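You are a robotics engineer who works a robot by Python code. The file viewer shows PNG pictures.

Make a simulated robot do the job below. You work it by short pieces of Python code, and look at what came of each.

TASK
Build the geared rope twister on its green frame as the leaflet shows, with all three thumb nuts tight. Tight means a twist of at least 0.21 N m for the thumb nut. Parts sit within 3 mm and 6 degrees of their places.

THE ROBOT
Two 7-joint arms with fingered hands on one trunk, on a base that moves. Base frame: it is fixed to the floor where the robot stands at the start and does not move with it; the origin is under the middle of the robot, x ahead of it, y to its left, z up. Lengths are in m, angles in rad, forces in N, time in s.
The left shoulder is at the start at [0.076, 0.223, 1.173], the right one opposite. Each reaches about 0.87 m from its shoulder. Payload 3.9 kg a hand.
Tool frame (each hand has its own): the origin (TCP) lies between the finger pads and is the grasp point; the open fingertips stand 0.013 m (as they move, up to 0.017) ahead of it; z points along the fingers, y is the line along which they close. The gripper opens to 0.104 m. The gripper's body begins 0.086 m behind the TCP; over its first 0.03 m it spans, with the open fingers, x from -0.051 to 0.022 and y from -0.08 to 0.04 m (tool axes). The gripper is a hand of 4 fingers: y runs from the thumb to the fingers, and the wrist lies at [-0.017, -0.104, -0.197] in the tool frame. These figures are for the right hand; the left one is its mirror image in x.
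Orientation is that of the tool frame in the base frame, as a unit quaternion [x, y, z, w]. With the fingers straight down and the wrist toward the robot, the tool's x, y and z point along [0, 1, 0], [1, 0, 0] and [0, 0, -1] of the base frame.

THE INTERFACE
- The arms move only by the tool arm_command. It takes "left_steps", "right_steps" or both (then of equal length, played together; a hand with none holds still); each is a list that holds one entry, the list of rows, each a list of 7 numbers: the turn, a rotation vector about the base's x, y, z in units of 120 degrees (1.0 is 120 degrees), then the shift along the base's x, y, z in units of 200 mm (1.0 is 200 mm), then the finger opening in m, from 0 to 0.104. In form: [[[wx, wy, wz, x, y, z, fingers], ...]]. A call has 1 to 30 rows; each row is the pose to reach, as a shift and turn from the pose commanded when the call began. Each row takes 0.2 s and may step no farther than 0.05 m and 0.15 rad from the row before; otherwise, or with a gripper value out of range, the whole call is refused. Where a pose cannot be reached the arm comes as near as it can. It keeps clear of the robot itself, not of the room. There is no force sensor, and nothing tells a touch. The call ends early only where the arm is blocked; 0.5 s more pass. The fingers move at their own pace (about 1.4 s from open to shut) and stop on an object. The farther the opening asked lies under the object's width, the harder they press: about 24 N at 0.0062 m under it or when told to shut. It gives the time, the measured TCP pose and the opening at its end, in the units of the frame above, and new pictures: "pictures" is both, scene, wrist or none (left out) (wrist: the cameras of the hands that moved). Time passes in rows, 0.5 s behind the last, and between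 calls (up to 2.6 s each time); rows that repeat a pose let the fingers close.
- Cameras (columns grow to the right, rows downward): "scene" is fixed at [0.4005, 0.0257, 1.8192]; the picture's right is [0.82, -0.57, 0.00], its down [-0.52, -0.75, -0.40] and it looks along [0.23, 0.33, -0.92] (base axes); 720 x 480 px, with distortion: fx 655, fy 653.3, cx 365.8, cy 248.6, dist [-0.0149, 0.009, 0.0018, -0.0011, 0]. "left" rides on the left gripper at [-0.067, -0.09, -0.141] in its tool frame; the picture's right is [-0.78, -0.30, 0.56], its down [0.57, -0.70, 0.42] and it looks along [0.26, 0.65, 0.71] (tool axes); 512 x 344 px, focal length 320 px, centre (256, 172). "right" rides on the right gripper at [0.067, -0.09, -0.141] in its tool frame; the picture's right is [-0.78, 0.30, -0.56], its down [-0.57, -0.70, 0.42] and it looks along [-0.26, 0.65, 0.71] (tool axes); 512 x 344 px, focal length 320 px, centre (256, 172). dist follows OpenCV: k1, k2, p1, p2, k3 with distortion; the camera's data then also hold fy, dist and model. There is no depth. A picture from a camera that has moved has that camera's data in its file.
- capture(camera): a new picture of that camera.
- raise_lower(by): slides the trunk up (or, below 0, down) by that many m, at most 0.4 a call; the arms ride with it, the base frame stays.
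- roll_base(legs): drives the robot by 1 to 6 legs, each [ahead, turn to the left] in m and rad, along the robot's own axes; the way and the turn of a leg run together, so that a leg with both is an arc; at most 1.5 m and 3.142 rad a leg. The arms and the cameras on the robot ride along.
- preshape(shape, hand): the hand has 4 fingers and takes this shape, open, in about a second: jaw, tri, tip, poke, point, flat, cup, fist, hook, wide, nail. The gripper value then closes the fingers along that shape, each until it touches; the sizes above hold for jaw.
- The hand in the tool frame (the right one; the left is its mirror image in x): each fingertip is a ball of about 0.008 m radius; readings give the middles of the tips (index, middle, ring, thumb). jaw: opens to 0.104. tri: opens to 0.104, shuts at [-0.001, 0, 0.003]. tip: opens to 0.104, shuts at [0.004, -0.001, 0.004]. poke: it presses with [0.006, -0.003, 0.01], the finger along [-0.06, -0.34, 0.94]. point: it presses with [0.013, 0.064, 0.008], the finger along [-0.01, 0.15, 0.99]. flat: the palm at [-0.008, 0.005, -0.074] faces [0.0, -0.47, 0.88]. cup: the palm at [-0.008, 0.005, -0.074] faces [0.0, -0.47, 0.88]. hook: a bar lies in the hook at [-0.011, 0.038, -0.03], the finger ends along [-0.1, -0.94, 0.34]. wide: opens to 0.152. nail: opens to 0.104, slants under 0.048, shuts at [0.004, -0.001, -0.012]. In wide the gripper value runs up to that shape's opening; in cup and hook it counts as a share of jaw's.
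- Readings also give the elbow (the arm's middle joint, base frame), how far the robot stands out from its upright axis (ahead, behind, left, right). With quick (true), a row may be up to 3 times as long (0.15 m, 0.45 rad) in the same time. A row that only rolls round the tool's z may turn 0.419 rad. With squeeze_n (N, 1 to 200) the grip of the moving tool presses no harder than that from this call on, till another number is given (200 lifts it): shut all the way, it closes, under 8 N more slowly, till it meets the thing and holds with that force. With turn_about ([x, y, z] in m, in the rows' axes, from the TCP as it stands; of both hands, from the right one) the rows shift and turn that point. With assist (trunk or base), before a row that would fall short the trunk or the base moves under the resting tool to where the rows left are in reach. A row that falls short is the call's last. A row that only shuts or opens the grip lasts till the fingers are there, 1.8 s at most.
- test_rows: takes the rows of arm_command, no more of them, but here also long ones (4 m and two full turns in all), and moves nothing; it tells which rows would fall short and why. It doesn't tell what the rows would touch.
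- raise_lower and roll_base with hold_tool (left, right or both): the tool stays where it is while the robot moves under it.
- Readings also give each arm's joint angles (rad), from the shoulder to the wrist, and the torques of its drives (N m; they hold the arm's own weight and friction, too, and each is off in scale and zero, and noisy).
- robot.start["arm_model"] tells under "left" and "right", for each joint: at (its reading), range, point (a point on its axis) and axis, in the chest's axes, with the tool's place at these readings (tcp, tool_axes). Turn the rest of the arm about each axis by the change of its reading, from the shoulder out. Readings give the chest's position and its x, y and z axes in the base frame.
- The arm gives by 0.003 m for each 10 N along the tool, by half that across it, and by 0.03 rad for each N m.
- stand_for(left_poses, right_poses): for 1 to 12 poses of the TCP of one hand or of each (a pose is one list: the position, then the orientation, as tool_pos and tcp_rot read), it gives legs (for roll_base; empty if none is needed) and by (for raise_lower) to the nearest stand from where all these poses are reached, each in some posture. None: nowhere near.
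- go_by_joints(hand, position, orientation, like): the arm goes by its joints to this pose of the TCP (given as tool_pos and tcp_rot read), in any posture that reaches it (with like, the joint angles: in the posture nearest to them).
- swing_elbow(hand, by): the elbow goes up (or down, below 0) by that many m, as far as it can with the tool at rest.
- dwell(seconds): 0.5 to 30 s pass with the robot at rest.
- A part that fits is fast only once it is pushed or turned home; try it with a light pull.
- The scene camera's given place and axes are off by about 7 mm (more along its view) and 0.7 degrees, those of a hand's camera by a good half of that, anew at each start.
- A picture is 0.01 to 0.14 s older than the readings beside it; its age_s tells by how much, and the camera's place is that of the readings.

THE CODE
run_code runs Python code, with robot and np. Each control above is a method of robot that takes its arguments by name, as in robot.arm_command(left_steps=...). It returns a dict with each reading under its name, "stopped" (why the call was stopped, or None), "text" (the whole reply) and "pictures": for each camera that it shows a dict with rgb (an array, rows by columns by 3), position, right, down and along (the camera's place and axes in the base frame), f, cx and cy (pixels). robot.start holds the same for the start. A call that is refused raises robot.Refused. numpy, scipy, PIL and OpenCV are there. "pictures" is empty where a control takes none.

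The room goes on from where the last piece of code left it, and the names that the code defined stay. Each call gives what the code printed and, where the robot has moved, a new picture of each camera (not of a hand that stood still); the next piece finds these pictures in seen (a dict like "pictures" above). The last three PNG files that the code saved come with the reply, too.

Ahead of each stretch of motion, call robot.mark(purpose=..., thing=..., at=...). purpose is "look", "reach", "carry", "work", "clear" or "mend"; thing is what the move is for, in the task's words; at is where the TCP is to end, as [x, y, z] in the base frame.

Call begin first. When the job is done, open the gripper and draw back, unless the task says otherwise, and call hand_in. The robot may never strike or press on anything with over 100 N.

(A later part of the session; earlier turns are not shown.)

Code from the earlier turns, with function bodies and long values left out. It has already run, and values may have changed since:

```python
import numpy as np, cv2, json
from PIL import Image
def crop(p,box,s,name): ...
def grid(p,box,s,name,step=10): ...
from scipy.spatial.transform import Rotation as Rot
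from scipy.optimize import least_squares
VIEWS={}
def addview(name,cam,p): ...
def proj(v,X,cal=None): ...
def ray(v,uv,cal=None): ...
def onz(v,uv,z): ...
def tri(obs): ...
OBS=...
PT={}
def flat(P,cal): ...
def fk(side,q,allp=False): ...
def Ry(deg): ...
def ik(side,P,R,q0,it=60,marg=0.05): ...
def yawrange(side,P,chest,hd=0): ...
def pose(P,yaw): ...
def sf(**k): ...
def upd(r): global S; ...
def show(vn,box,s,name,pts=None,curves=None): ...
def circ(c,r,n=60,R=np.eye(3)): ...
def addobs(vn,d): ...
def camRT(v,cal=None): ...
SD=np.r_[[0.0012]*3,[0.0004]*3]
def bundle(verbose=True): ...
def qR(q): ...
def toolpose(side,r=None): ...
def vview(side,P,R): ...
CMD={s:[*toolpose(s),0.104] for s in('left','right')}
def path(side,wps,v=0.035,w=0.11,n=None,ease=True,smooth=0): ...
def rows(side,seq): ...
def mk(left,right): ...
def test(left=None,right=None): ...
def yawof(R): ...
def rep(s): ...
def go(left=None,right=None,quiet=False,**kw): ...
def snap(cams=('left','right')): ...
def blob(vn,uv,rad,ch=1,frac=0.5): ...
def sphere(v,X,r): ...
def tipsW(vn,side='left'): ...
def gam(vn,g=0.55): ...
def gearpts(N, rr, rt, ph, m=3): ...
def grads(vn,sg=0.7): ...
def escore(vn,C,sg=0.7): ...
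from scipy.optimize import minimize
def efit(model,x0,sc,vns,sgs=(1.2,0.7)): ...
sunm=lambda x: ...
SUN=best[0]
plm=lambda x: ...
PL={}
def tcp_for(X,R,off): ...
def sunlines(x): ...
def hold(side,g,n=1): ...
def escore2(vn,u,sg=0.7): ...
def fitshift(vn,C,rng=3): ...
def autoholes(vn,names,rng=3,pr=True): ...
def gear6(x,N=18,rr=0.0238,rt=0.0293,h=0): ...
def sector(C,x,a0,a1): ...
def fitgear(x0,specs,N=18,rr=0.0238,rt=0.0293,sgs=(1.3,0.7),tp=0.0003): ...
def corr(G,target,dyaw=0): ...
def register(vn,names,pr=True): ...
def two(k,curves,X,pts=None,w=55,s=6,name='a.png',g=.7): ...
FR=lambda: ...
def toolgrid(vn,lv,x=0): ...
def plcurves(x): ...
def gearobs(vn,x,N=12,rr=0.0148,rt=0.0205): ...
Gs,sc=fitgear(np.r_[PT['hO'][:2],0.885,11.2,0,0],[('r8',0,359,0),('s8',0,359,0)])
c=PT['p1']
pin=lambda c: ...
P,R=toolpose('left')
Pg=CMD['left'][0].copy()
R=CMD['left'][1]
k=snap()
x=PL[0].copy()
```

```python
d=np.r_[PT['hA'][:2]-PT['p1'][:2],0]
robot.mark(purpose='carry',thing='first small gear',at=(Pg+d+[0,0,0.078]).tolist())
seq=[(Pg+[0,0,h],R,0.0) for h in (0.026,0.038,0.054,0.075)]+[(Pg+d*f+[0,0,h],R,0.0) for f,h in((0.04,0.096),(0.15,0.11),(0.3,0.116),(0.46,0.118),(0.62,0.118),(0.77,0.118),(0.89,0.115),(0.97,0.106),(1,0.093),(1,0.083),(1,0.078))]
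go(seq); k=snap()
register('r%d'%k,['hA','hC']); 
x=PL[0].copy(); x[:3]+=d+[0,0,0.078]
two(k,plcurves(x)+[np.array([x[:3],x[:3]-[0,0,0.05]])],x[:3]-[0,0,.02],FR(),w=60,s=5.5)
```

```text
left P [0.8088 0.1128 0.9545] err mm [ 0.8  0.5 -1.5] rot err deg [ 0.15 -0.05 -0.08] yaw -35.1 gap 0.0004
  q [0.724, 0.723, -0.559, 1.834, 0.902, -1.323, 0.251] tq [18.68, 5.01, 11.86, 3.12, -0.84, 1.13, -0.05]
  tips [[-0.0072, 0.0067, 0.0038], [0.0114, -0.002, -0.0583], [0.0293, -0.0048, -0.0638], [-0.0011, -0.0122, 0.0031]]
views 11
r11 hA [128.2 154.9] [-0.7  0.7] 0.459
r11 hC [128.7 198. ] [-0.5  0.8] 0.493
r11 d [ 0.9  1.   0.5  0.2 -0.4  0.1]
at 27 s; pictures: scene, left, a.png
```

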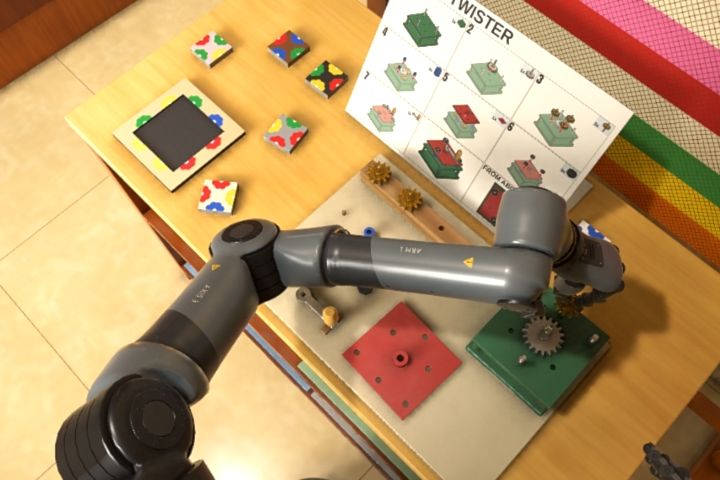

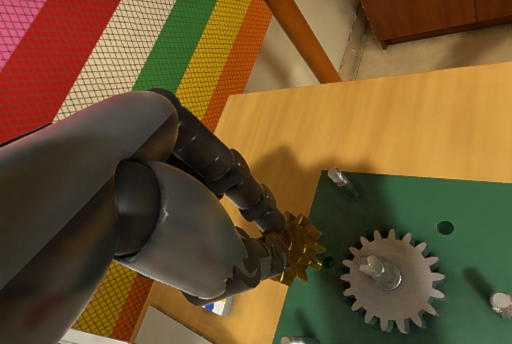

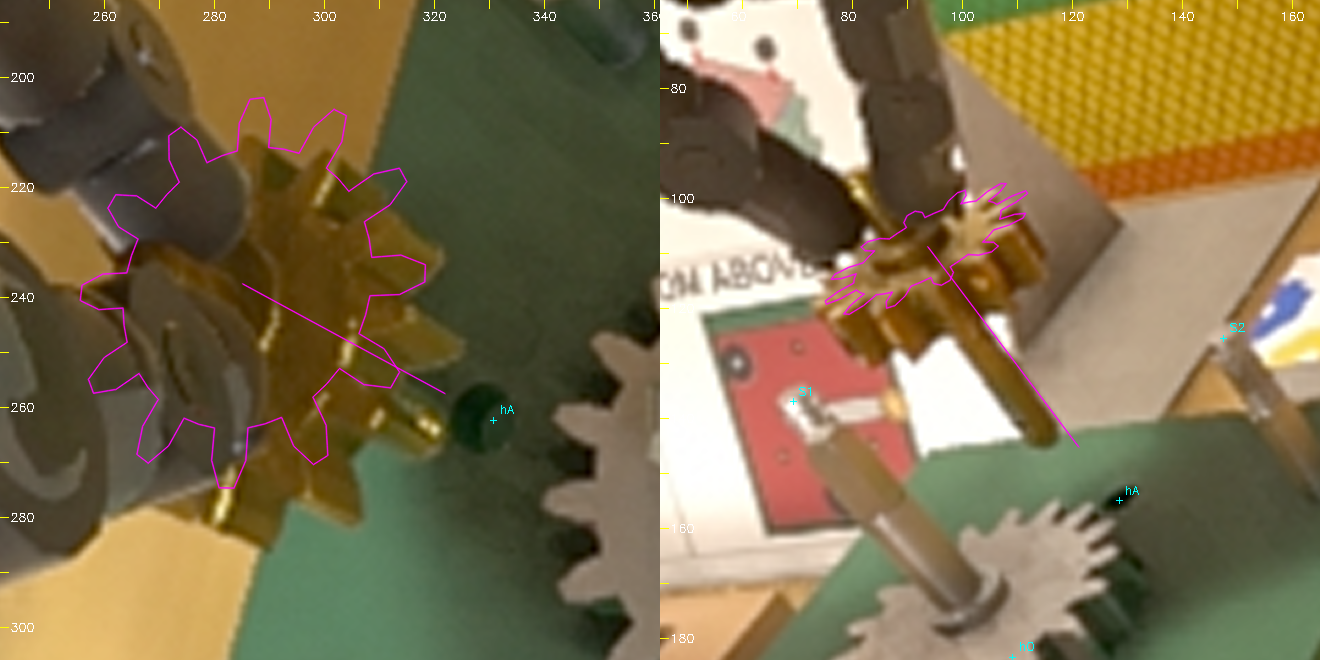

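```python
def cyl(vn,a,b,r,n=16):
    _,t=camRT(VIEWS[vn]); s=np.cross(b-a,(a+b)/2-t); s/=np.linalg.norm(s); f=np.linspace(0,1,n)[:,None]
    return [a+(b-a)*f+s*r,a+(b-a)*f-s*r]
def endcap(vn,c,ax,r,n=12):
    _,t=camRT(VIEWS[vn]); d=c-t; d/=np.linalg.norm(d); s=np.cross(ax,d); s/=np.linalg.norm(s); u=ax-(ax@d)*d; u/=np.linalg.norm(u)
    a=np.linspace(0,np.pi,n)[:,None]; return c+r*(np.cos(a)*s+np.sin(a)*u)
def axis(x): return Rot.from_rotvec(np.radians([x[4],x[5],0])).as_matrix()[:,2]
def fitm(x0,sc,fn,sgs=(1.3,0.7,0.7),prior=None,maxfev=600):
    x=np.array(x0,float); sc=np.array(sc,float); n=len(x)
    for sg in sgs:
        def f(y):
            z=x+y*sc; L=fn(z); return -sum(escore(vn,C,sg)*w for vn,C,w in L)/sum(w for *_,w in L)+(prior(z) if prior else 0)
        s=minimize(f,np.zeros(n),method='Nelder-Mead',options=dict(initial_simplex=np.r_[[np.zeros(n)],np.eye(n)],xatol=0.02,fatol=1e-6,maxfev=maxfev)); x=x+s.x*sc
    return x,-s.fun
pg=lambda x,h=0:gear6(x,12,0.0148,0.0205,h)
register('l11',['hA','hC'])
tip=tri(dict(l11=(318,264.3),r11=(114,142))); print('tip ball',tip)
top=tri(dict(l11=(283,243),r11=(92.5,109.5))); print('top',top,np.linalg.norm(top-tip))
LS=0.045
def plfit(k,x0,shaft=(0.028,0.043),cap=True,phs=(0,10,20),lsec=None,rsec=(170,330)):
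    l,r='l%d'%k,'r%d'%k; yaw=yawof(CMD['left'][1]); lsec=lsec or (yaw+190,yaw+345); out=[]
    for dp in phs:
        x=np.array(x0,float); x[3]+=dp; i1=sector(pg(x),x,*lsec); i2=sector(pg(x),x,*rsec); i3=sector(pg(x),x,yaw+195,yaw+280)
        def fn(z):
            a=axis(z); C=pg(z); Cb=pg(z,-0.012); L=[(l,C[i1],3),(r,C[i2],1.5),(l,Cb[i3],1)]
            if shaft: L+=[(r,c,0.7) for c in cyl(r,z[:3]-a*shaft[0],z[:3]-a*shaft[1],0.004)]
            if cap: L+=[(v,endcap(v,z[:3]-a*LS,-a,0.0038),w) for v,w in((r,.4),(l,.3))]
            return L
        z,s=fitm(x,[.001,.001,.001,3,2,2],fn,maxfev=400); out.append((s,z,fn)); print(np.round(z,4),round(s,4))
    s,z,fn=max(out,key=lambda a:a[0]); return z,fn
a=(top-tip)/np.linalg.norm(top-tip); LS=float(np.linalg.norm(top-tip))
G,fn=plfit(11,np.r_[top,5,np.degrees(-a[1]),np.degrees(a[0])])
def twof(k,L,X,pts=None,w=55,s=6,name='a.png',g=.7):
    ims=[]
    for c in 'lr':
        u=proj(VIEWS[c+str(k)],X).astype(int); ims.append(show(gam(c+str(k),g),(u[0]-w,u[1]-w,u[0]+w,u[1]+w),s,None,pts,[C for vn,C,_ in L if vn==c+str(k)]))
    Image.fromarray(np.hstack(ims)).save(name)
twof(11,fn(G),G[:3]-[0,0,.02],FR(),w=45,s=7)
Gs,sc=fitgear(Gs,[('r11',0,359,0),('l11',0,359,0)]); print('sun',Gs,sc)
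```

```text
l11 hA [328.4 262. ] [-2.4 -0.3] 0.312
l11 hC [444.9 227.4] [-1.9 -0.2] 0.421
l11 d [-0.3  0.8 -0.4  1.1  0.1  0.1]
tip ball [0.8023 0.1138 0.8935]
top [0.8049 0.112  0.9362] 0.042873226097091745
[ 0.8046  0.1127  0.9366 -4.6194  1.8644  1.5869] 0.3325
[ 0.8045  0.1124  0.9367 23.0287  2.0266  1.3375] 0.3227
[ 0.8047  0.1126  0.9366 25.1889  1.9092  1.6692] 0.3297
sun [ 0.7618  0.1009  0.8853  7.5617  0.6456 -0.2348] 0.41992612515496325
at 27 s; pictures: a.png
```

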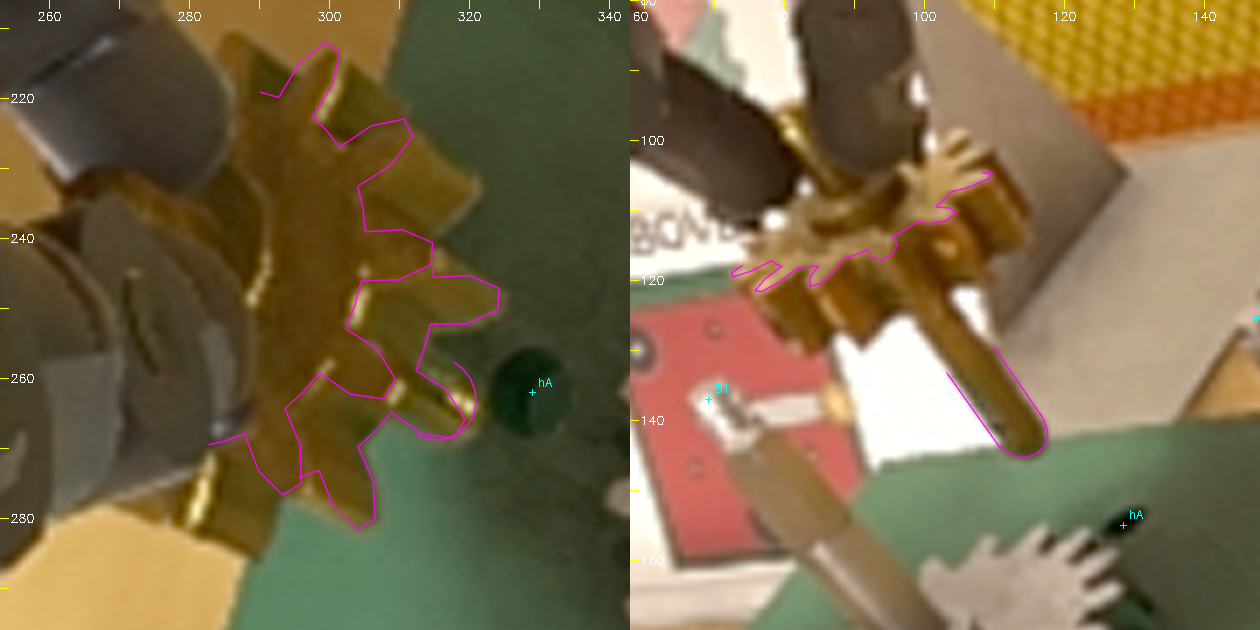

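```python
RS=0.0035; LS=0.043
def plfit(k,x0,shaft=(0.026,0.041),cap=True,phs=(0,),lsec=None,rsec=(170,330),lb=True):
    l,r='l%d'%k,'r%d'%k; yaw=yawof(CMD['left'][1]); lsec=lsec or (yaw+185,yaw+350); out=[]
    for dp in phs:
        x=np.array(x0,float); x[3]+=dp; i1=sector(pg(x),x,*lsec); i2=sector(pg(x),x,*rsec); i3=sector(pg(x),x,yaw+190,yaw+285); i4=sector(pg(x),x,205,295)
        def fn(z):
            a=axis(z); C=pg(z); Cb=pg(z,-0.012); L=[(l,C[i1],3),(r,C[i2],1.5),(r,Cb[i4],.5)]+([(l,Cb[i3],1.5)] if lb else [])
            if shaft: L+=[(r,c,0.7) for c in cyl(r,z[:3]-a*shaft[0],z[:3]-a*shaft[1],RS)]
            if cap: L+=[(r,endcap(r,z[:3]-a*LS,-a,RS),.4)]
            return L
        z,s=fitm(x,[.001,.001,.001,3,2,2],fn,maxfev=400); out.append((s,z,fn)); print(np.round(z,4),round(s,4),'tip',np.round(z[:3]-axis(z)*0.046,4))
    s,z,fn=max(out,key=lambda a:a[0]); return z,fn
for dt in (-2,0,2):
    G2,fn=plfit(11,G+[0,0,0,0,dt,0])
twof(11,fn(G2),G2[:3]-[0,0,.02],FR(),w=45,s=7); print(PT['hA'])
```

```text
[ 0.8046  0.1127  0.9367 -4.5862  2.1157  1.6274] 0.3348 tip [0.8033 0.1144 0.8908]
[ 0.8046  0.1127  0.9367 -4.5989  2.1302  1.6342] 0.3348 tip [0.8033 0.1144 0.8908]
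[ 0.8046  0.1127  0.9367 -4.5988  2.1389  1.6338] 0.3348 tip [0.8033 0.1144 0.8908]
[0.8053 0.1093 0.8723]
at 27 s; pictures: a.png
```

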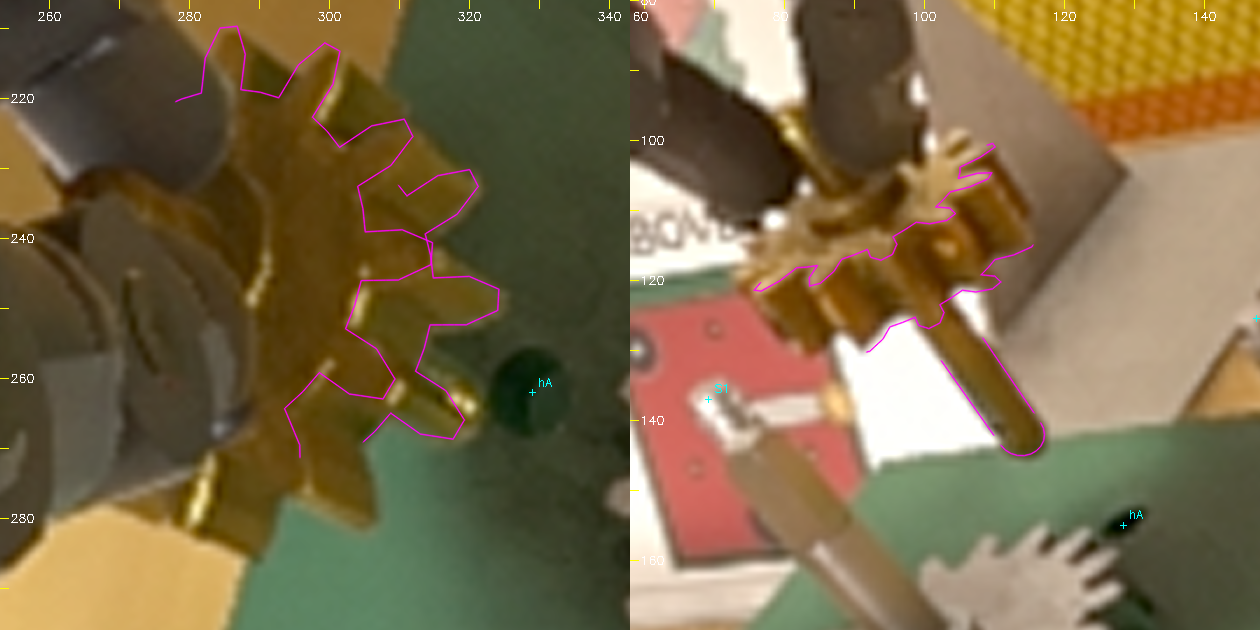

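```python
G=G2
def meshphase(h,sunph):
    a=np.degrees(np.arctan2(*(PT[h]-PT['hO'])[1::-1])); ds=(sunph-a+10)%20-10
    return (a+180+15-1.5*ds)%30
wrap=lambda a,p:(a+p/2)%p-p/2
ph=meshphase('hA',Gs[3]); dy=wrap(ph-G[3],30); print(ph,dy)
P,R=corr(G,[*PT['hA'][:2],0.9215],dy)
robot.mark(purpose='carry',thing='first small gear',at=P.tolist())
go(path('left',[(P,R,0.0)],n=4)); k=snap()
register('r%d'%k,['hC'],False); register('l%d'%k,['hC'],False)
G,fn=plfit(k,np.r_[PT['hA'][:2],0.9215,ph,0,0],shaft=(0.026,0.040)); print(PT['hA'])
twof(k,fn(G),G[:3]-[0,0,.02],FR(),w=45,s=7)
```

```text
2.0541756851573894 6.652934052030467
left P [0.8088 0.1091 0.9417] err mm [ 0.7 -0.9  0.8] rot err deg [ 0.03 -0.07 -0.16] yaw -28.5 gap 0.0018
  q [0.663, 0.705, -0.574, 1.868, 0.768, -1.278, 0.386] tq [17.3, 5.02, 11.69, 3.66, -0.93, 1.16, -0.06]
  tips [[-0.0072, 0.0067, 0.0038], [0.0114, -0.002, -0.0583], [0.0293, -0.0048, -0.0638], [-0.0004, -0.012, 0.0018]]
views 12
[0.8049 0.1091 0.9228 1.0736 0.449  0.7279] 0.3288 tip [0.8043 0.1094 0.8768]
[0.8053 0.1093 0.8723]
at 29 s; pictures: scene, left, a.png
```

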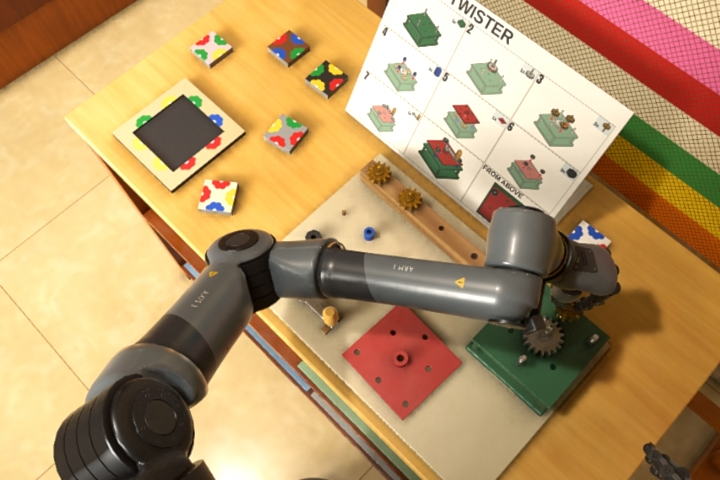

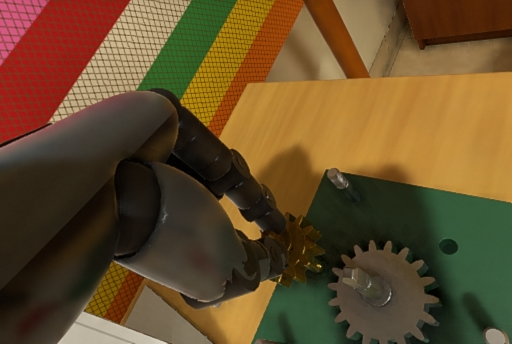

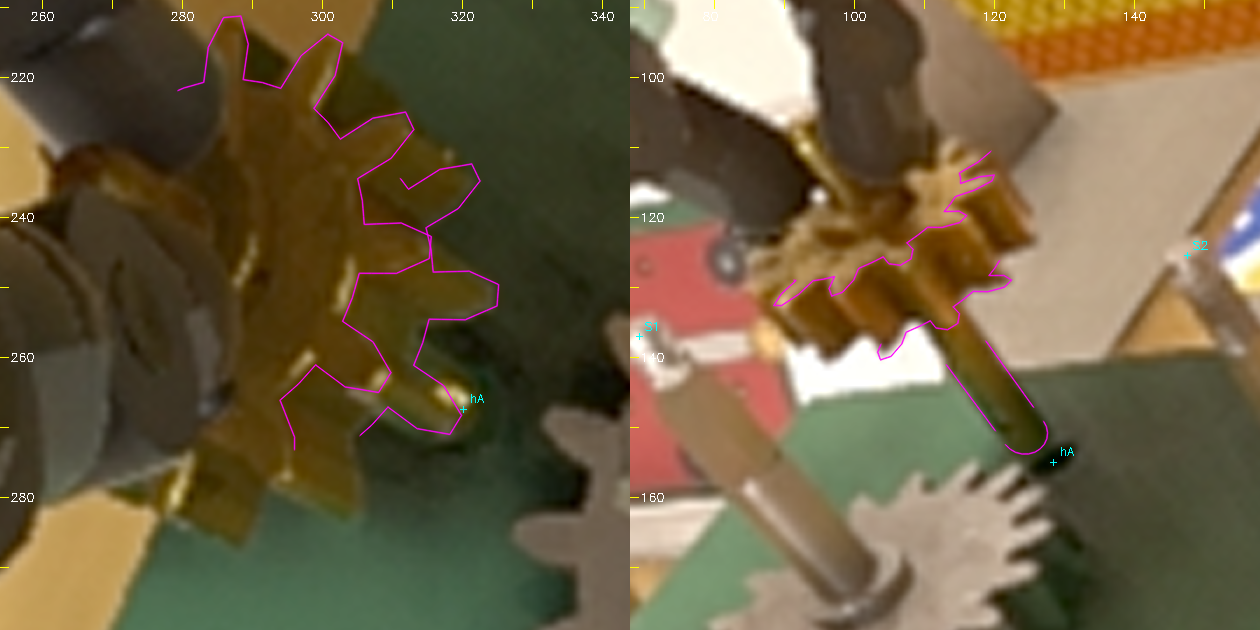

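```python
P,R=corr(G,[*PT['hA'][:2],0.9228],wrap(ph-G[3],30))
robot.mark(purpose='carry',thing='first small gear',at=(P-[0,0,0.0235]).tolist())
go([(P-[0,0,h],R,0.0) for h in (0.001,0.004,0.008,0.014,0.020,0.0235)]); k=snap()
register('r%d'%k,['hC'],False); register('l%d'%k,['hC'],False)
G,fn=plfit(k,np.r_[PT['hA'][:2],0.8995,ph,0,0],shaft=None,cap=False); print(PT['hA'])
Gs,sc=fitgear(Gs,[('r%d'%k,90,359,0),('l%d'%k,90,359,0)]); print('sun',Gs,sc,meshphase('hA',Gs[3]))
twof(k,fn(G),G[:3]-[0,0,.01],FR(),w=45,s=7)
```

```text
left P [0.8095 0.1108 0.9164] err mm [ 1.3  0.4 -1. ] rot err deg [ 0.   -0.13 -0.21] yaw -27.6 gap 0.0018
  q [0.616, 0.696, -0.592, 1.861, 0.714, -1.218, 0.396] tq [17.03, 4.42, 11.55, 3.8, -0.99, 1.21, -0.05]
  tips [[-0.0072, 0.0067, 0.0038], [0.0114, -0.002, -0.0583], [0.0293, -0.0048, -0.0638], [-0.0004, -0.012, 0.0018]]
views 13
[0.8057 0.1104 0.899  2.7961 0.1538 0.2694] 0.3147 tip [0.8055 0.1105 0.853 ]
[0.8053 0.1093 0.8723]
sun [ 0.762   0.1012  0.8852  7.4346  0.5939 -0.4651] 0.3825594290810131 2.2447410638237386
at 30 s; pictures: scene, left, a.png
```

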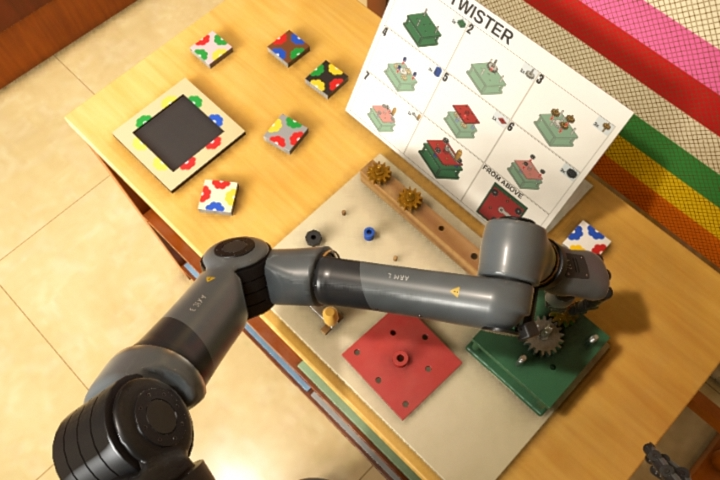

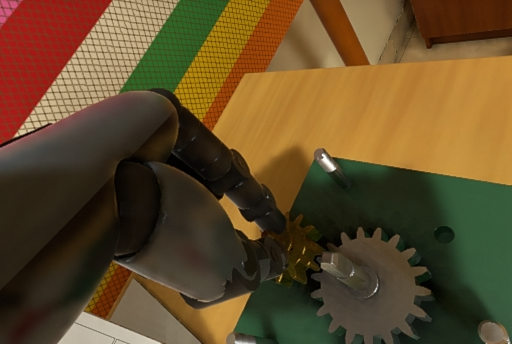

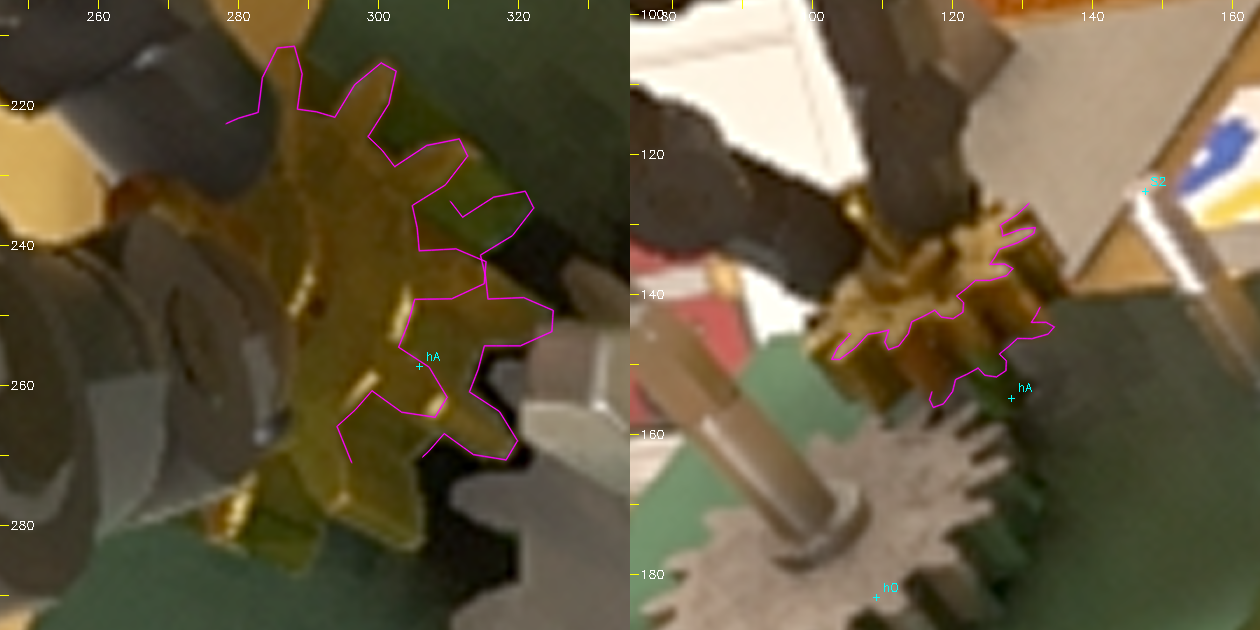

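```python
P=CMD['left'][0].copy(); R=CMD['left'][1]
robot.mark(purpose='carry',thing='first small gear',at=(P-[0,0,0.014]).tolist())
go([(P-[0,0.0003,h],R,0.0) for h in (0.003,0.007,0.011,0.014)]); k=snap()
register('r%d'%k,['hC'],False); register('l%d'%k,['hC'],False)
G,fn=plfit(k,np.r_[PT['hA'][:2],0.8855,ph,0,0],shaft=None,cap=False,lb=False); print(PT['hA'])
twof(k,fn(G),G[:3],FR(),w=45,s=7)
```

```text
left P [0.8079 0.1105 0.9023] err mm [-0.3  0.4 -1.1] rot err deg [ 0.1  -0.07 -0.21] yaw -27.6 gap 0.0018
  q [0.597, 0.689, -0.604, 1.848, 0.695, -1.192, 0.393] tq [16.58, 5.4, 11.88, 4.07, -0.99, 1.22, -0.04]
  tips [[-0.0072, 0.0067, 0.0038], [0.0114, -0.002, -0.0583], [0.0293, -0.0048, -0.0638], [-0.0004, -0.012, 0.0018]]
views 14
[ 0.8061  0.1098  0.8847  1.5139 -1.1401 -1.5927] 0.3196 tip [0.8074 0.1089 0.8387]
[0.8053 0.1093 0.8723]
at 31 s; pictures: scene, left, a.png
```

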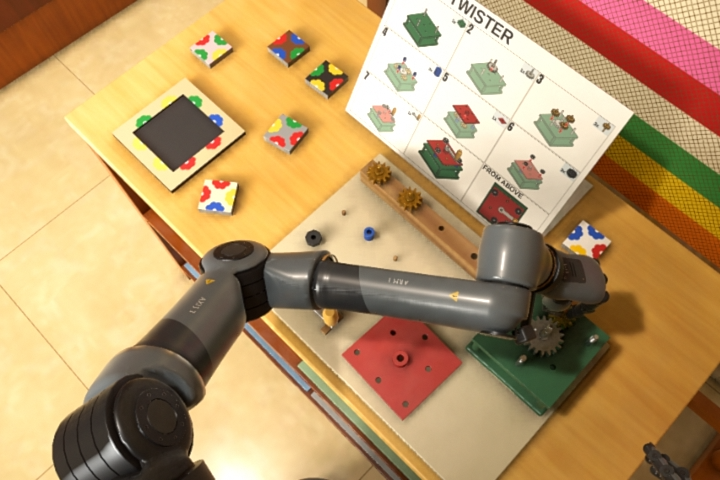

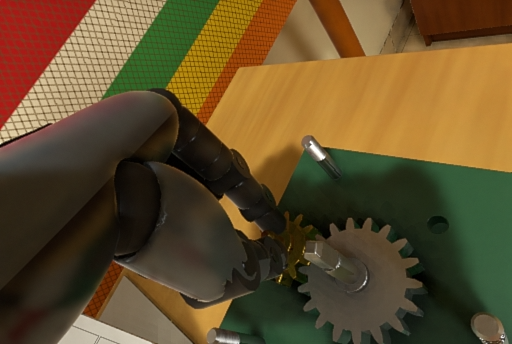

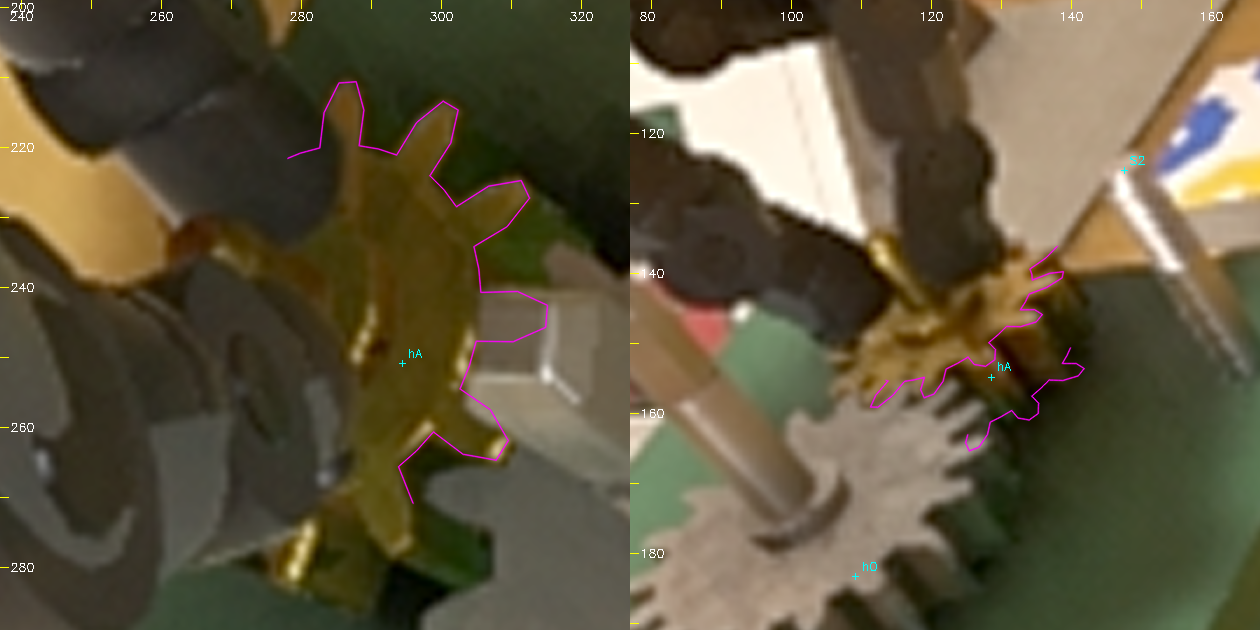

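```python
P0_=CMD['left'][0].copy(); R=CMD['left'][1]
robot.mark(purpose='clear',thing='first small gear',at=(P0_+[0,0,0.06]).tolist())
go(hold('left',0.022),quiet=True)
PT['p2']=np.array([0.7417,0.4015,0.8597]); PT['p3']=np.array([0.728,0.470,0.8597])
Rn=Ry(5); Ph=tcp_for([*PT['p2'][:2],0.905],Rn,[-0.0035,-0.0025,0])
robot.mark(purpose='reach',thing='second small gear',at=Ph.tolist())
go(path('left',[(P0_+[0,0,0.05],R,0.022),(P0_+[0,0.03,0.07],None,0.022),(Ph+[0.005,-0.05,0.05],Rn,0.024),(Ph,Rn,0.024)],smooth=1)); k=snap(('left','right','scene'))
def locate(vn,n,ph=26):
    x=np.r_[PT[n],ph]; uv=gearobs(vn,x); X=onz(VIEWS[vn],uv,PT[n][2]); print(n,X,(X-PT[n])*1000); return X
X=locate('l%d'%k,'p2')
show(gam('l%d'%k,.7),(230,180,350,300),6,'a.png',None,plcurves(np.r_[X,26]));
register('r%d'%k,['hC'],False)
Gs,sc=fitgear(Gs,[('r%d'%k,90,359,0),('s%d'%k,90,359,0)]); print('sun',Gs,sc)
show(gam('r%d'%k,.7),(50,110,170,220),7,'b.png',None,[gear6(Gs)]);
```

```text
left P [0.7453 0.4068 0.9046] err mm [ 1.4  1.6 -0.4] rot err deg [ 0.01 -0.16 -0.22] yaw 4.8 gap 0.023
  q [0.087, 1.007, -0.063, 1.965, 0.754, -1.23, 0.499] tq [10.31, 11.81, 11.56, 3.19, -0.95, 0.95, -0.01]
  tips [[-0.0081, 0.0188, 0.0035], [0.0116, -0.0039, -0.0455], [0.0295, -0.0066, -0.054], [0.0, -0.0209, 0.0032]]
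views 15
l15 [-2.2 -1.5] 0.282
p2 [0.7432 0.4025 0.8597] [1.521 1.03  0.   ]
sun [ 0.7616  0.1009  0.8855  7.4418  0.8124 -0.5522] 0.41038001592676415
at 36 s; pictures: scene, left, a.png, b.png
```

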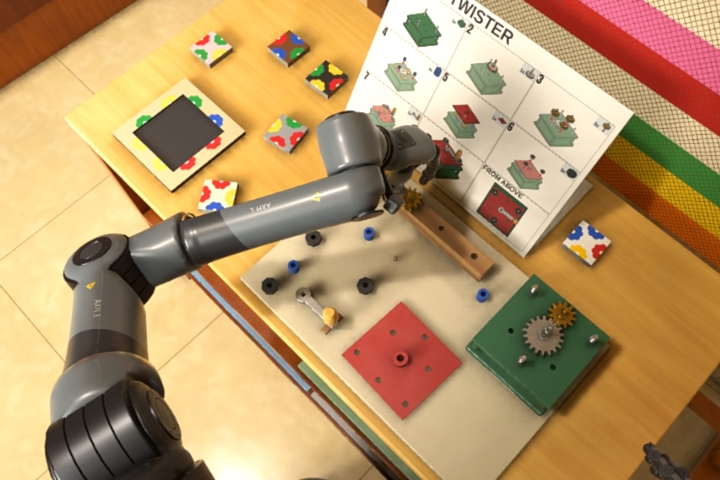

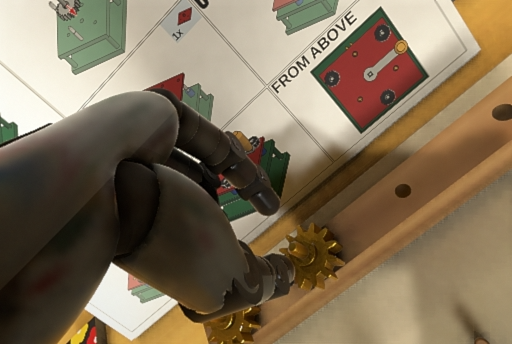

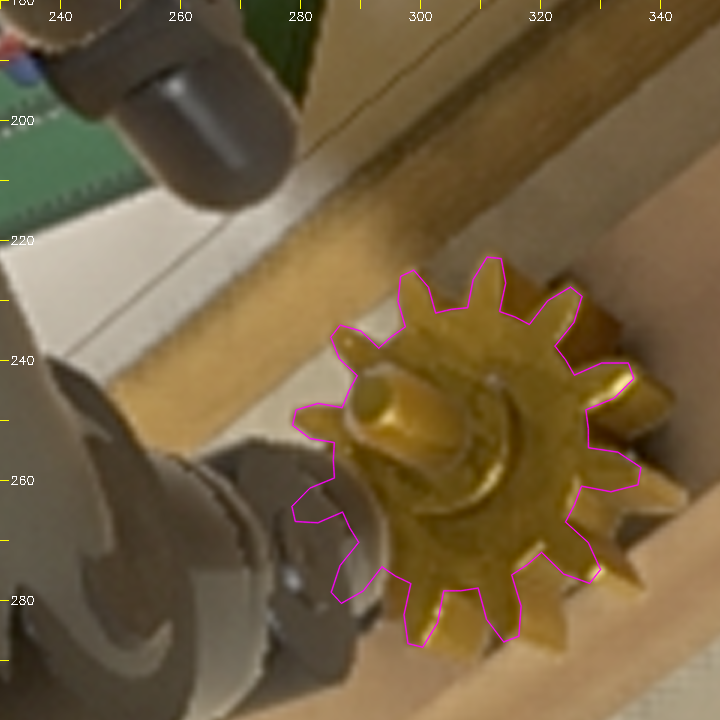

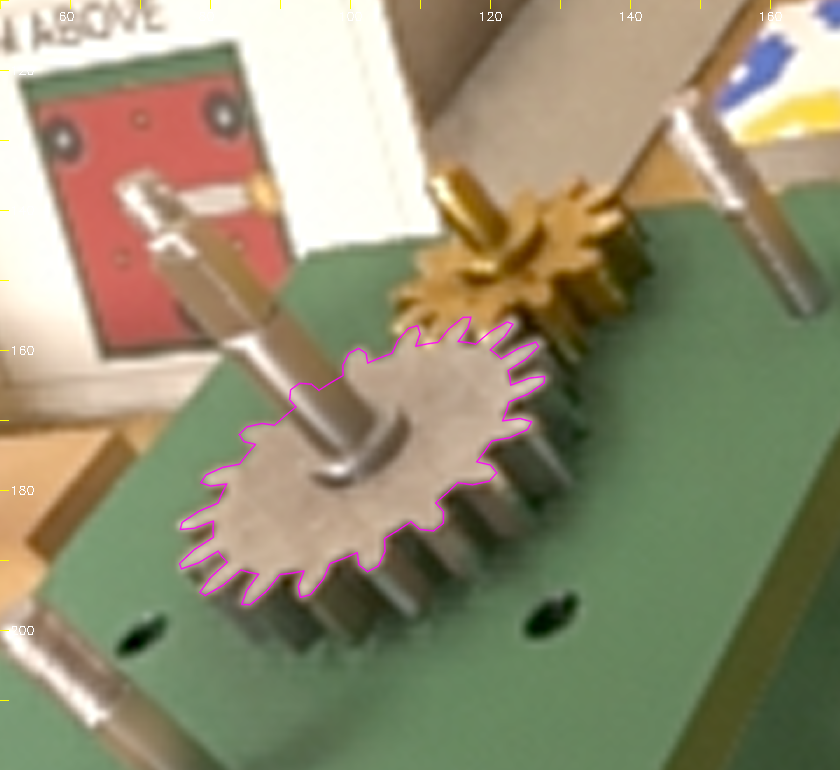

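```python
def relgrasp(X,off,z):
    Pm,Rm=toolpose('left'); P=CMD['left'][0]+(np.array(X)-(Pm+Rm@np.array(off))); P[2]=z; return P
def pickplanet(X,name,hole,Rn=None):
    R=CMD['left'][1]; Pg=relgrasp(X,[-0.0035,-0.0025,0],0.878)
    robot.mark(purpose='reach',thing=name,at=Pg.tolist())
    go(path('left',[(Pg,R,0.024)],n=4),quiet=True); go(hold('left',0.0),squeeze_n=10)
    if S['left_finger_gap']>0.008: print('odd gap'); return
    Rn=R if Rn is None else Rn
    Pe=tcp_for([*PT[hole][:2],0.952],Rn,[-0.0035,-0.0025,0])
    robot.mark(purpose='carry',thing=name,at=Pe.tolist())
    return Pg,Pe,R,Rn
Pg,Pe,R,Rn=pickplanet(X,'second small gear','hB'); d=(Pe-Pg)*[1,1,0]
seq=[(Pg+[0,0,h],R,0.0) for h in (0.003,0.009,0.018,0.029,0.042,0.058)]+[(Pg+d*f+[0,0,h],R,0.0) for f,h in((0.03,0.075),(0.11,0.087),(0.24,0.092),(0.39,0.093),(0.54,0.093),(0.69,0.092),(0.82,0.09),(0.92,0.086),(0.98,0.08),(1,0.074))]
go(seq); k=snap()
register('r%d'%k,['hB','hC'],False); register('l%d'%k,['hC'])
G,fn=plfit(k,np.r_[PT['hB'][:2],0.9337,26,0,0],phs=(0,10,20)); print(PT['hB'])
twof(k,fn(G),G[:3]-[0,0,.02],FR(),w=45,s=7)
```

```text
left P [0.7448 0.4052 0.8777] err mm [ 0.8  0.6 -0.3] rot err deg [ 0.01 -0.16 -0.22] yaw 4.8 gap 0.0043
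  q [0.068, 0.976, -0.099, 1.937, 0.707, -1.176, 0.497] tq [11.25, 11.82, 12.0, 3.39, -0.97, 0.99, -0.06]
  tips [[-0.0077, 0.0064, 0.0041], [0.0109, -0.0049, -0.0519], [0.0301, -0.0063, -0.0599], [0.001, -0.011, 0.0019]]
left P [0.7349 0.1369 0.9507] err mm [ 1.1 -0.9 -1.3] rot err deg [-0.25  0.23 -0.22] yaw 4.8 gap 0.0025
  q [0.56, 0.747, -0.635, 2.166, 0.44, -1.665, 1.054] tq [14.09, 4.4, 10.99, 3.42, -1.2, 0.76, -0.02]
  tips [[-0.0077, 0.0064, 0.0041], [0.0105, -0.0031, -0.0576], [0.0296, -0.004, -0.0658], [0.001, -0.011, 0.0019]]
views 16
l16 hC [418.8 196. ] [ 2.2 -2.2] 0.266
l16 d [-0.9 -1.2  0.4 -1.   1.2  0.2]
[ 0.7324  0.1369  0.9327 14.244  -0.2854  2.6086] 0.3337 tip [0.7303 0.1366 0.8868]
[ 0.7319  0.1317  0.9358 30.8984 -0.7557  4.6885] 0.2753 tip [0.7282 0.1311 0.89  ]
[ 0.7324  0.1369  0.9327 44.257  -0.3226  2.5685] 0.3277 tip [0.7303 0.1366 0.8867]
[0.7316 0.1341 0.8722]
at 42 s; pictures: scene, left, a.png
```

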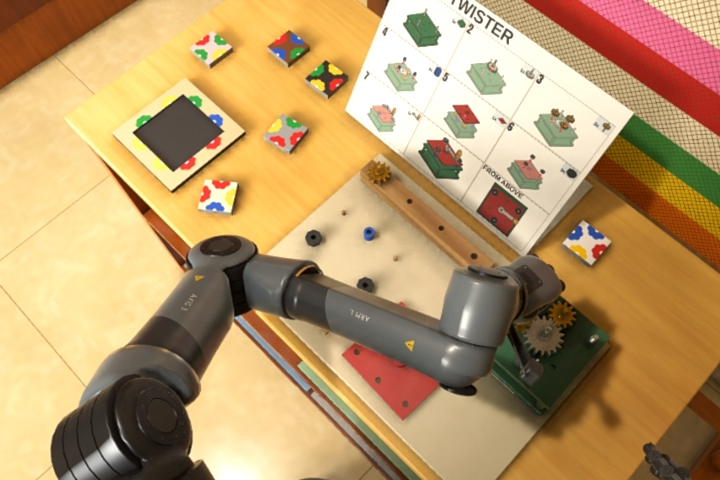

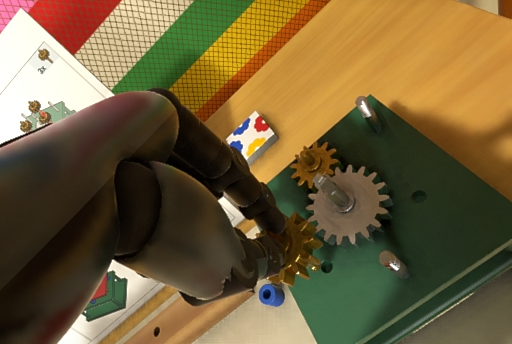

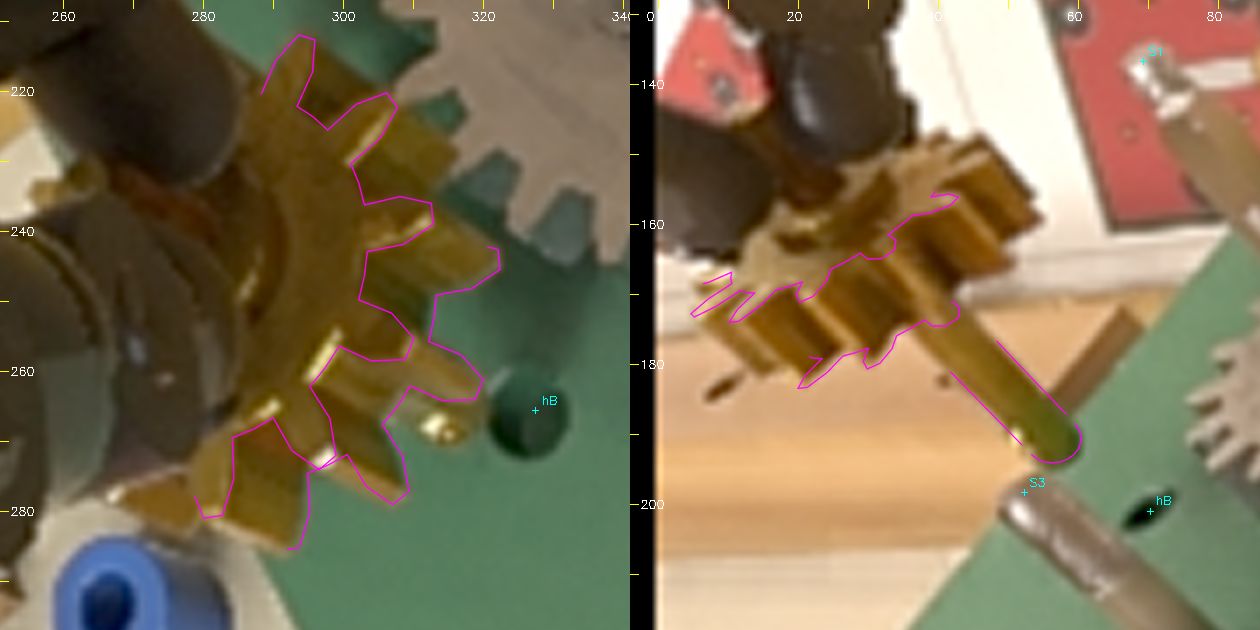

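```python
def register(vn,names,pr=True,sun=False,extra=None):
    v=VIEWS[vn]; v['d']=np.zeros(6); o=autoholes(vn,names,rng=4,pr=pr); X=[PT[n] for n in o]; U=list(o.values())
    if sun:
        d,sc=fitshift(vn,gear6(Gs),4); X.append(Gs[:3]); U.append(proj(v,Gs[:3])+d)
        if pr: print(vn,'sun',np.round(d,1),round(sc,3))
    for x_,u_ in (extra or []): X.append(x_);U.append(u_)
    X=np.array(X);U=np.array(U)
    def f(d): v['d']=d; return np.r_[((proj(v,X)-U)/0.25).ravel(),d/SD]
    v['d']=least_squares(f,np.zeros(6),x_scale=0.001,loss='soft_l1').x
    if pr: print(vn,'d',np.round(v['d']*1000,1),'res',np.round(proj(v,X)-U,1).tolist())
register('l16',['hB','hC'],sun=True); register('r16',['hB','hC'],sun=True)
G,fn=plfit(16,G); print('tip seen',tri(dict(l16=(314.5,267.5),r16=(56.5,190.5))),G[:3]-axis(G)*LS)
ph=meshphase('hB',Gs[3]); dy=wrap(ph-G[3],30); print(ph,dy)
if dy<-8: dy+=30
P,R=corr(G,[*PT['hB'][:2],0.9215],dy); print(P,yawof(R))
```

```text
l16 hB [326.4 266.6] [ 0.8 -0.9] 0.388
l16 hC [418.8 196. ] [ 2.2 -2.2] 0.266
l16 sun [ 0.9 -1.9] 0.41
l16 d [-0.6 -0.6  0.4 -0.2  1.2  1.6] res [[0.1, -0.4], [-0.5, 0.3], [0.1, 0.1]]
r16 hB [ 70.2 200.9] [-0.6  0.5] 0.492
r16 hC [128.7 197.8] [-0.5  0.7] 0.417
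r16 sun [-0.5  0.7] 0.395
r16 d [ 0.9  0.7  0.2  0.2 -0.3  0.1] res [[0.1, 0.1], [0.0, -0.1], [-0.0, -0.1]]
[ 0.7329  0.1359  0.933  12.8721 -0.0431  3.7229] 0.3237 tip [0.7299 0.1359 0.8871]
tip seen [0.7293 0.1365 0.8896] [0.7301 0.1359 0.8901]
2.235511072242957 -10.636546152876674
[0.7307 0.1357 0.9405] 24.372592084851693
at 42 s; pictures: none, as the robot has not moved
```

```python
dy=wrap(ph-G[3],30); P,R=corr(G,[PT['hB'][0]+0.0003,PT['hB'][1]-0.0003,0.9215],dy)
robot.mark(purpose='carry',thing='second small gear',at=P.tolist())
go(path('left',[(P,R,0.0)],n=4)); k=snap()
register('r%d'%k,['hC'],sun=True); register('l%d'%k,['hC'],sun=True)
G,fn=plfit(k,np.r_[PT['hB'][:2],0.9215,ph,0,0],shaft=(0.026,0.040)); print(PT['hB'])
twof(k,fn(G),G[:3]-[0,0,.02],FR(),w=45,s=7)
```

```text
left P [0.7333 0.1367 0.9395] err mm [ 1.3  1.1 -1. ] rot err deg [ 0.06  0.04 -0.12] yaw -5.8 gap 0.0026
  q [0.473, 0.813, -0.621, 2.211, 0.44, -1.471, 0.911] tq [13.46, 4.97, 11.06, 3.8, -1.09, 0.96, -0.05]
  tips [[-0.0077, 0.0064, 0.0041], [0.0105, -0.0031, -0.0576], [0.0296, -0.004, -0.0658], [-0.0009, -0.0109, 0.0028]]
views 17
r17 hC [128.7 197.8] [-0.6  0.7] 0.424
r17 sun [-0.5  0.7] 0.395
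r17 d [ 1.   0.7  0.3  0.2 -0.3  0.1] res [[0.1, -0.0], [-0.0, -0.1]]
l17 hC [399.1 179.4] [ 2.4 -1.7] 0.317
l17 sun [ 1.8 -1.6] 0.375
l17 d [-0.9 -1.3  0.3 -1.   0.9  0.2] res [[-0.2, 0.1], [0.1, 0.0]]
[ 0.731   0.135   0.9212 10.2624 -1.9354 -0.2929] 0.3197 tip [0.7312 0.1335 0.8752]
[0.7316 0.1341 0.8722]
at 44 s; pictures: scene, left, a.png
```

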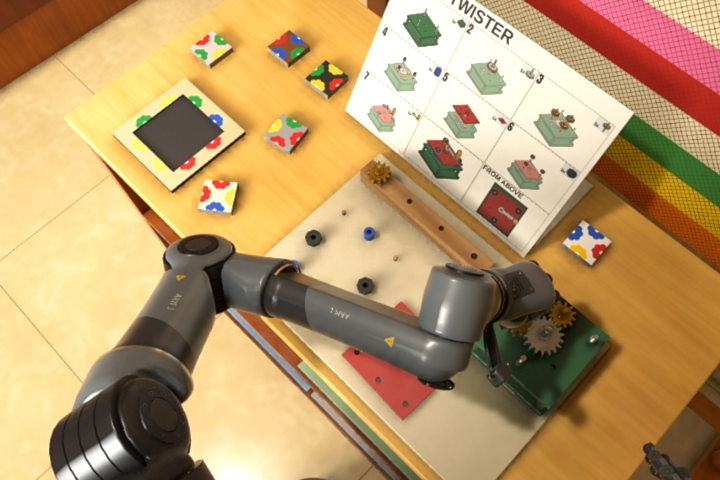

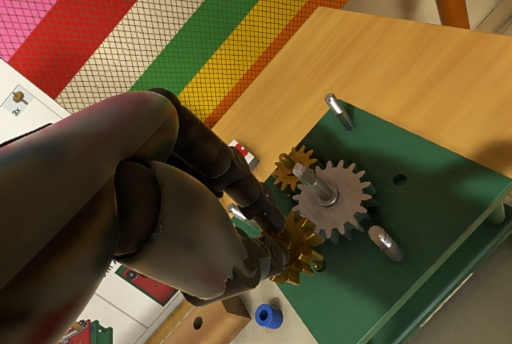

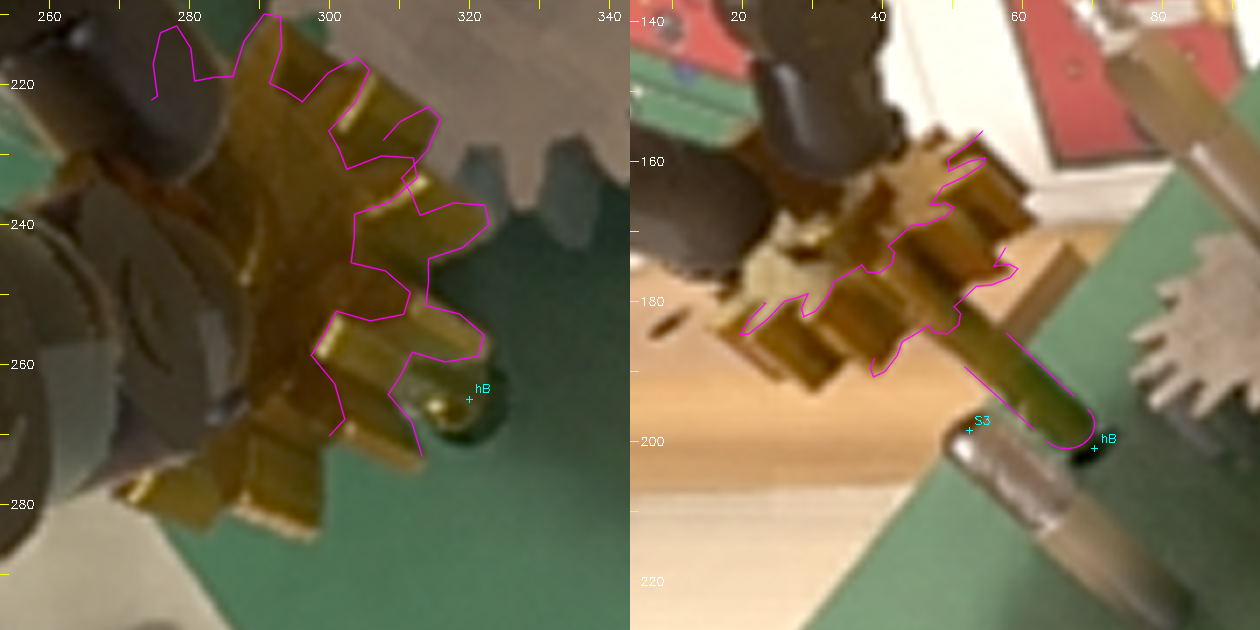

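```python
def insert(G,hole,name):
    Gc=G.copy(); dy=wrap(ph-G[3],30)
    P,R=corr(G,[*PT[hole][:2],G[2]],dy); P1,R1=corr(G,[*PT[hole][:2],G[2]],dy*0.6); dz=G[2]-0.8998
    robot.mark(purpose='carry',thing=name,at=(P-[0,0,dz]).tolist())
    go([(P1,R1,0.0)]+[(P-[0,0,dz*f],R,0.0) for f in (0.1,0.28,0.55,0.82,1)]); k=snap()
    hs=['hC'] if hole!='hC' else []
    register('r%d'%k,hs,False,sun=True); register('l%d'%k,hs,False,sun=True)
    G,fn=plfit(k,np.r_[PT[hole][:2],0.8995,ph,0,0],shaft=None,cap=False,phs=(0,-7,7)); print(PT[hole],'phase error',wrap(G[3]-ph,30))
    twof(k,fn(G),G[:3]-[0,0,.01],FR(),w=45,s=7); return G
G=insert(G,'hB','second small gear')
```

```text
left P [0.7335 0.1331 0.9185] err mm [ 0.8 -0.8 -0.6] rot err deg [0.02 0.24 0.24] yaw -13.5 gap 0.0028
  q [0.463, 0.848, -0.651, 2.187, 0.485, -1.365, 0.794] tq [13.96, 4.44, 11.31, 3.38, -1.08, 0.99, -0.06]
  tips [[-0.0077, 0.0064, 0.0041], [0.0105, -0.0031, -0.0576], [0.0296, -0.004, -0.0658], [0.0003, -0.0116, 0.0031]]
views 18
[ 0.7311  0.1333  0.9016 -0.5216  4.4393 -0.6853] 0.2961 tip [0.7316 0.1368 0.8557]
[ 0.7311  0.1333  0.9014 -0.6069  4.1614 -0.8151] 0.295 tip [0.7318 0.1366 0.8556]
[ 0.7322  0.1338  0.8995 -0.402   2.8948 -6.5054] 0.2941 tip [0.7374 0.1361 0.8538]
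[0.7316 0.1341 0.8722] phase error -2.757087114198635
at 45 s; pictures: scene, left, a.png
```

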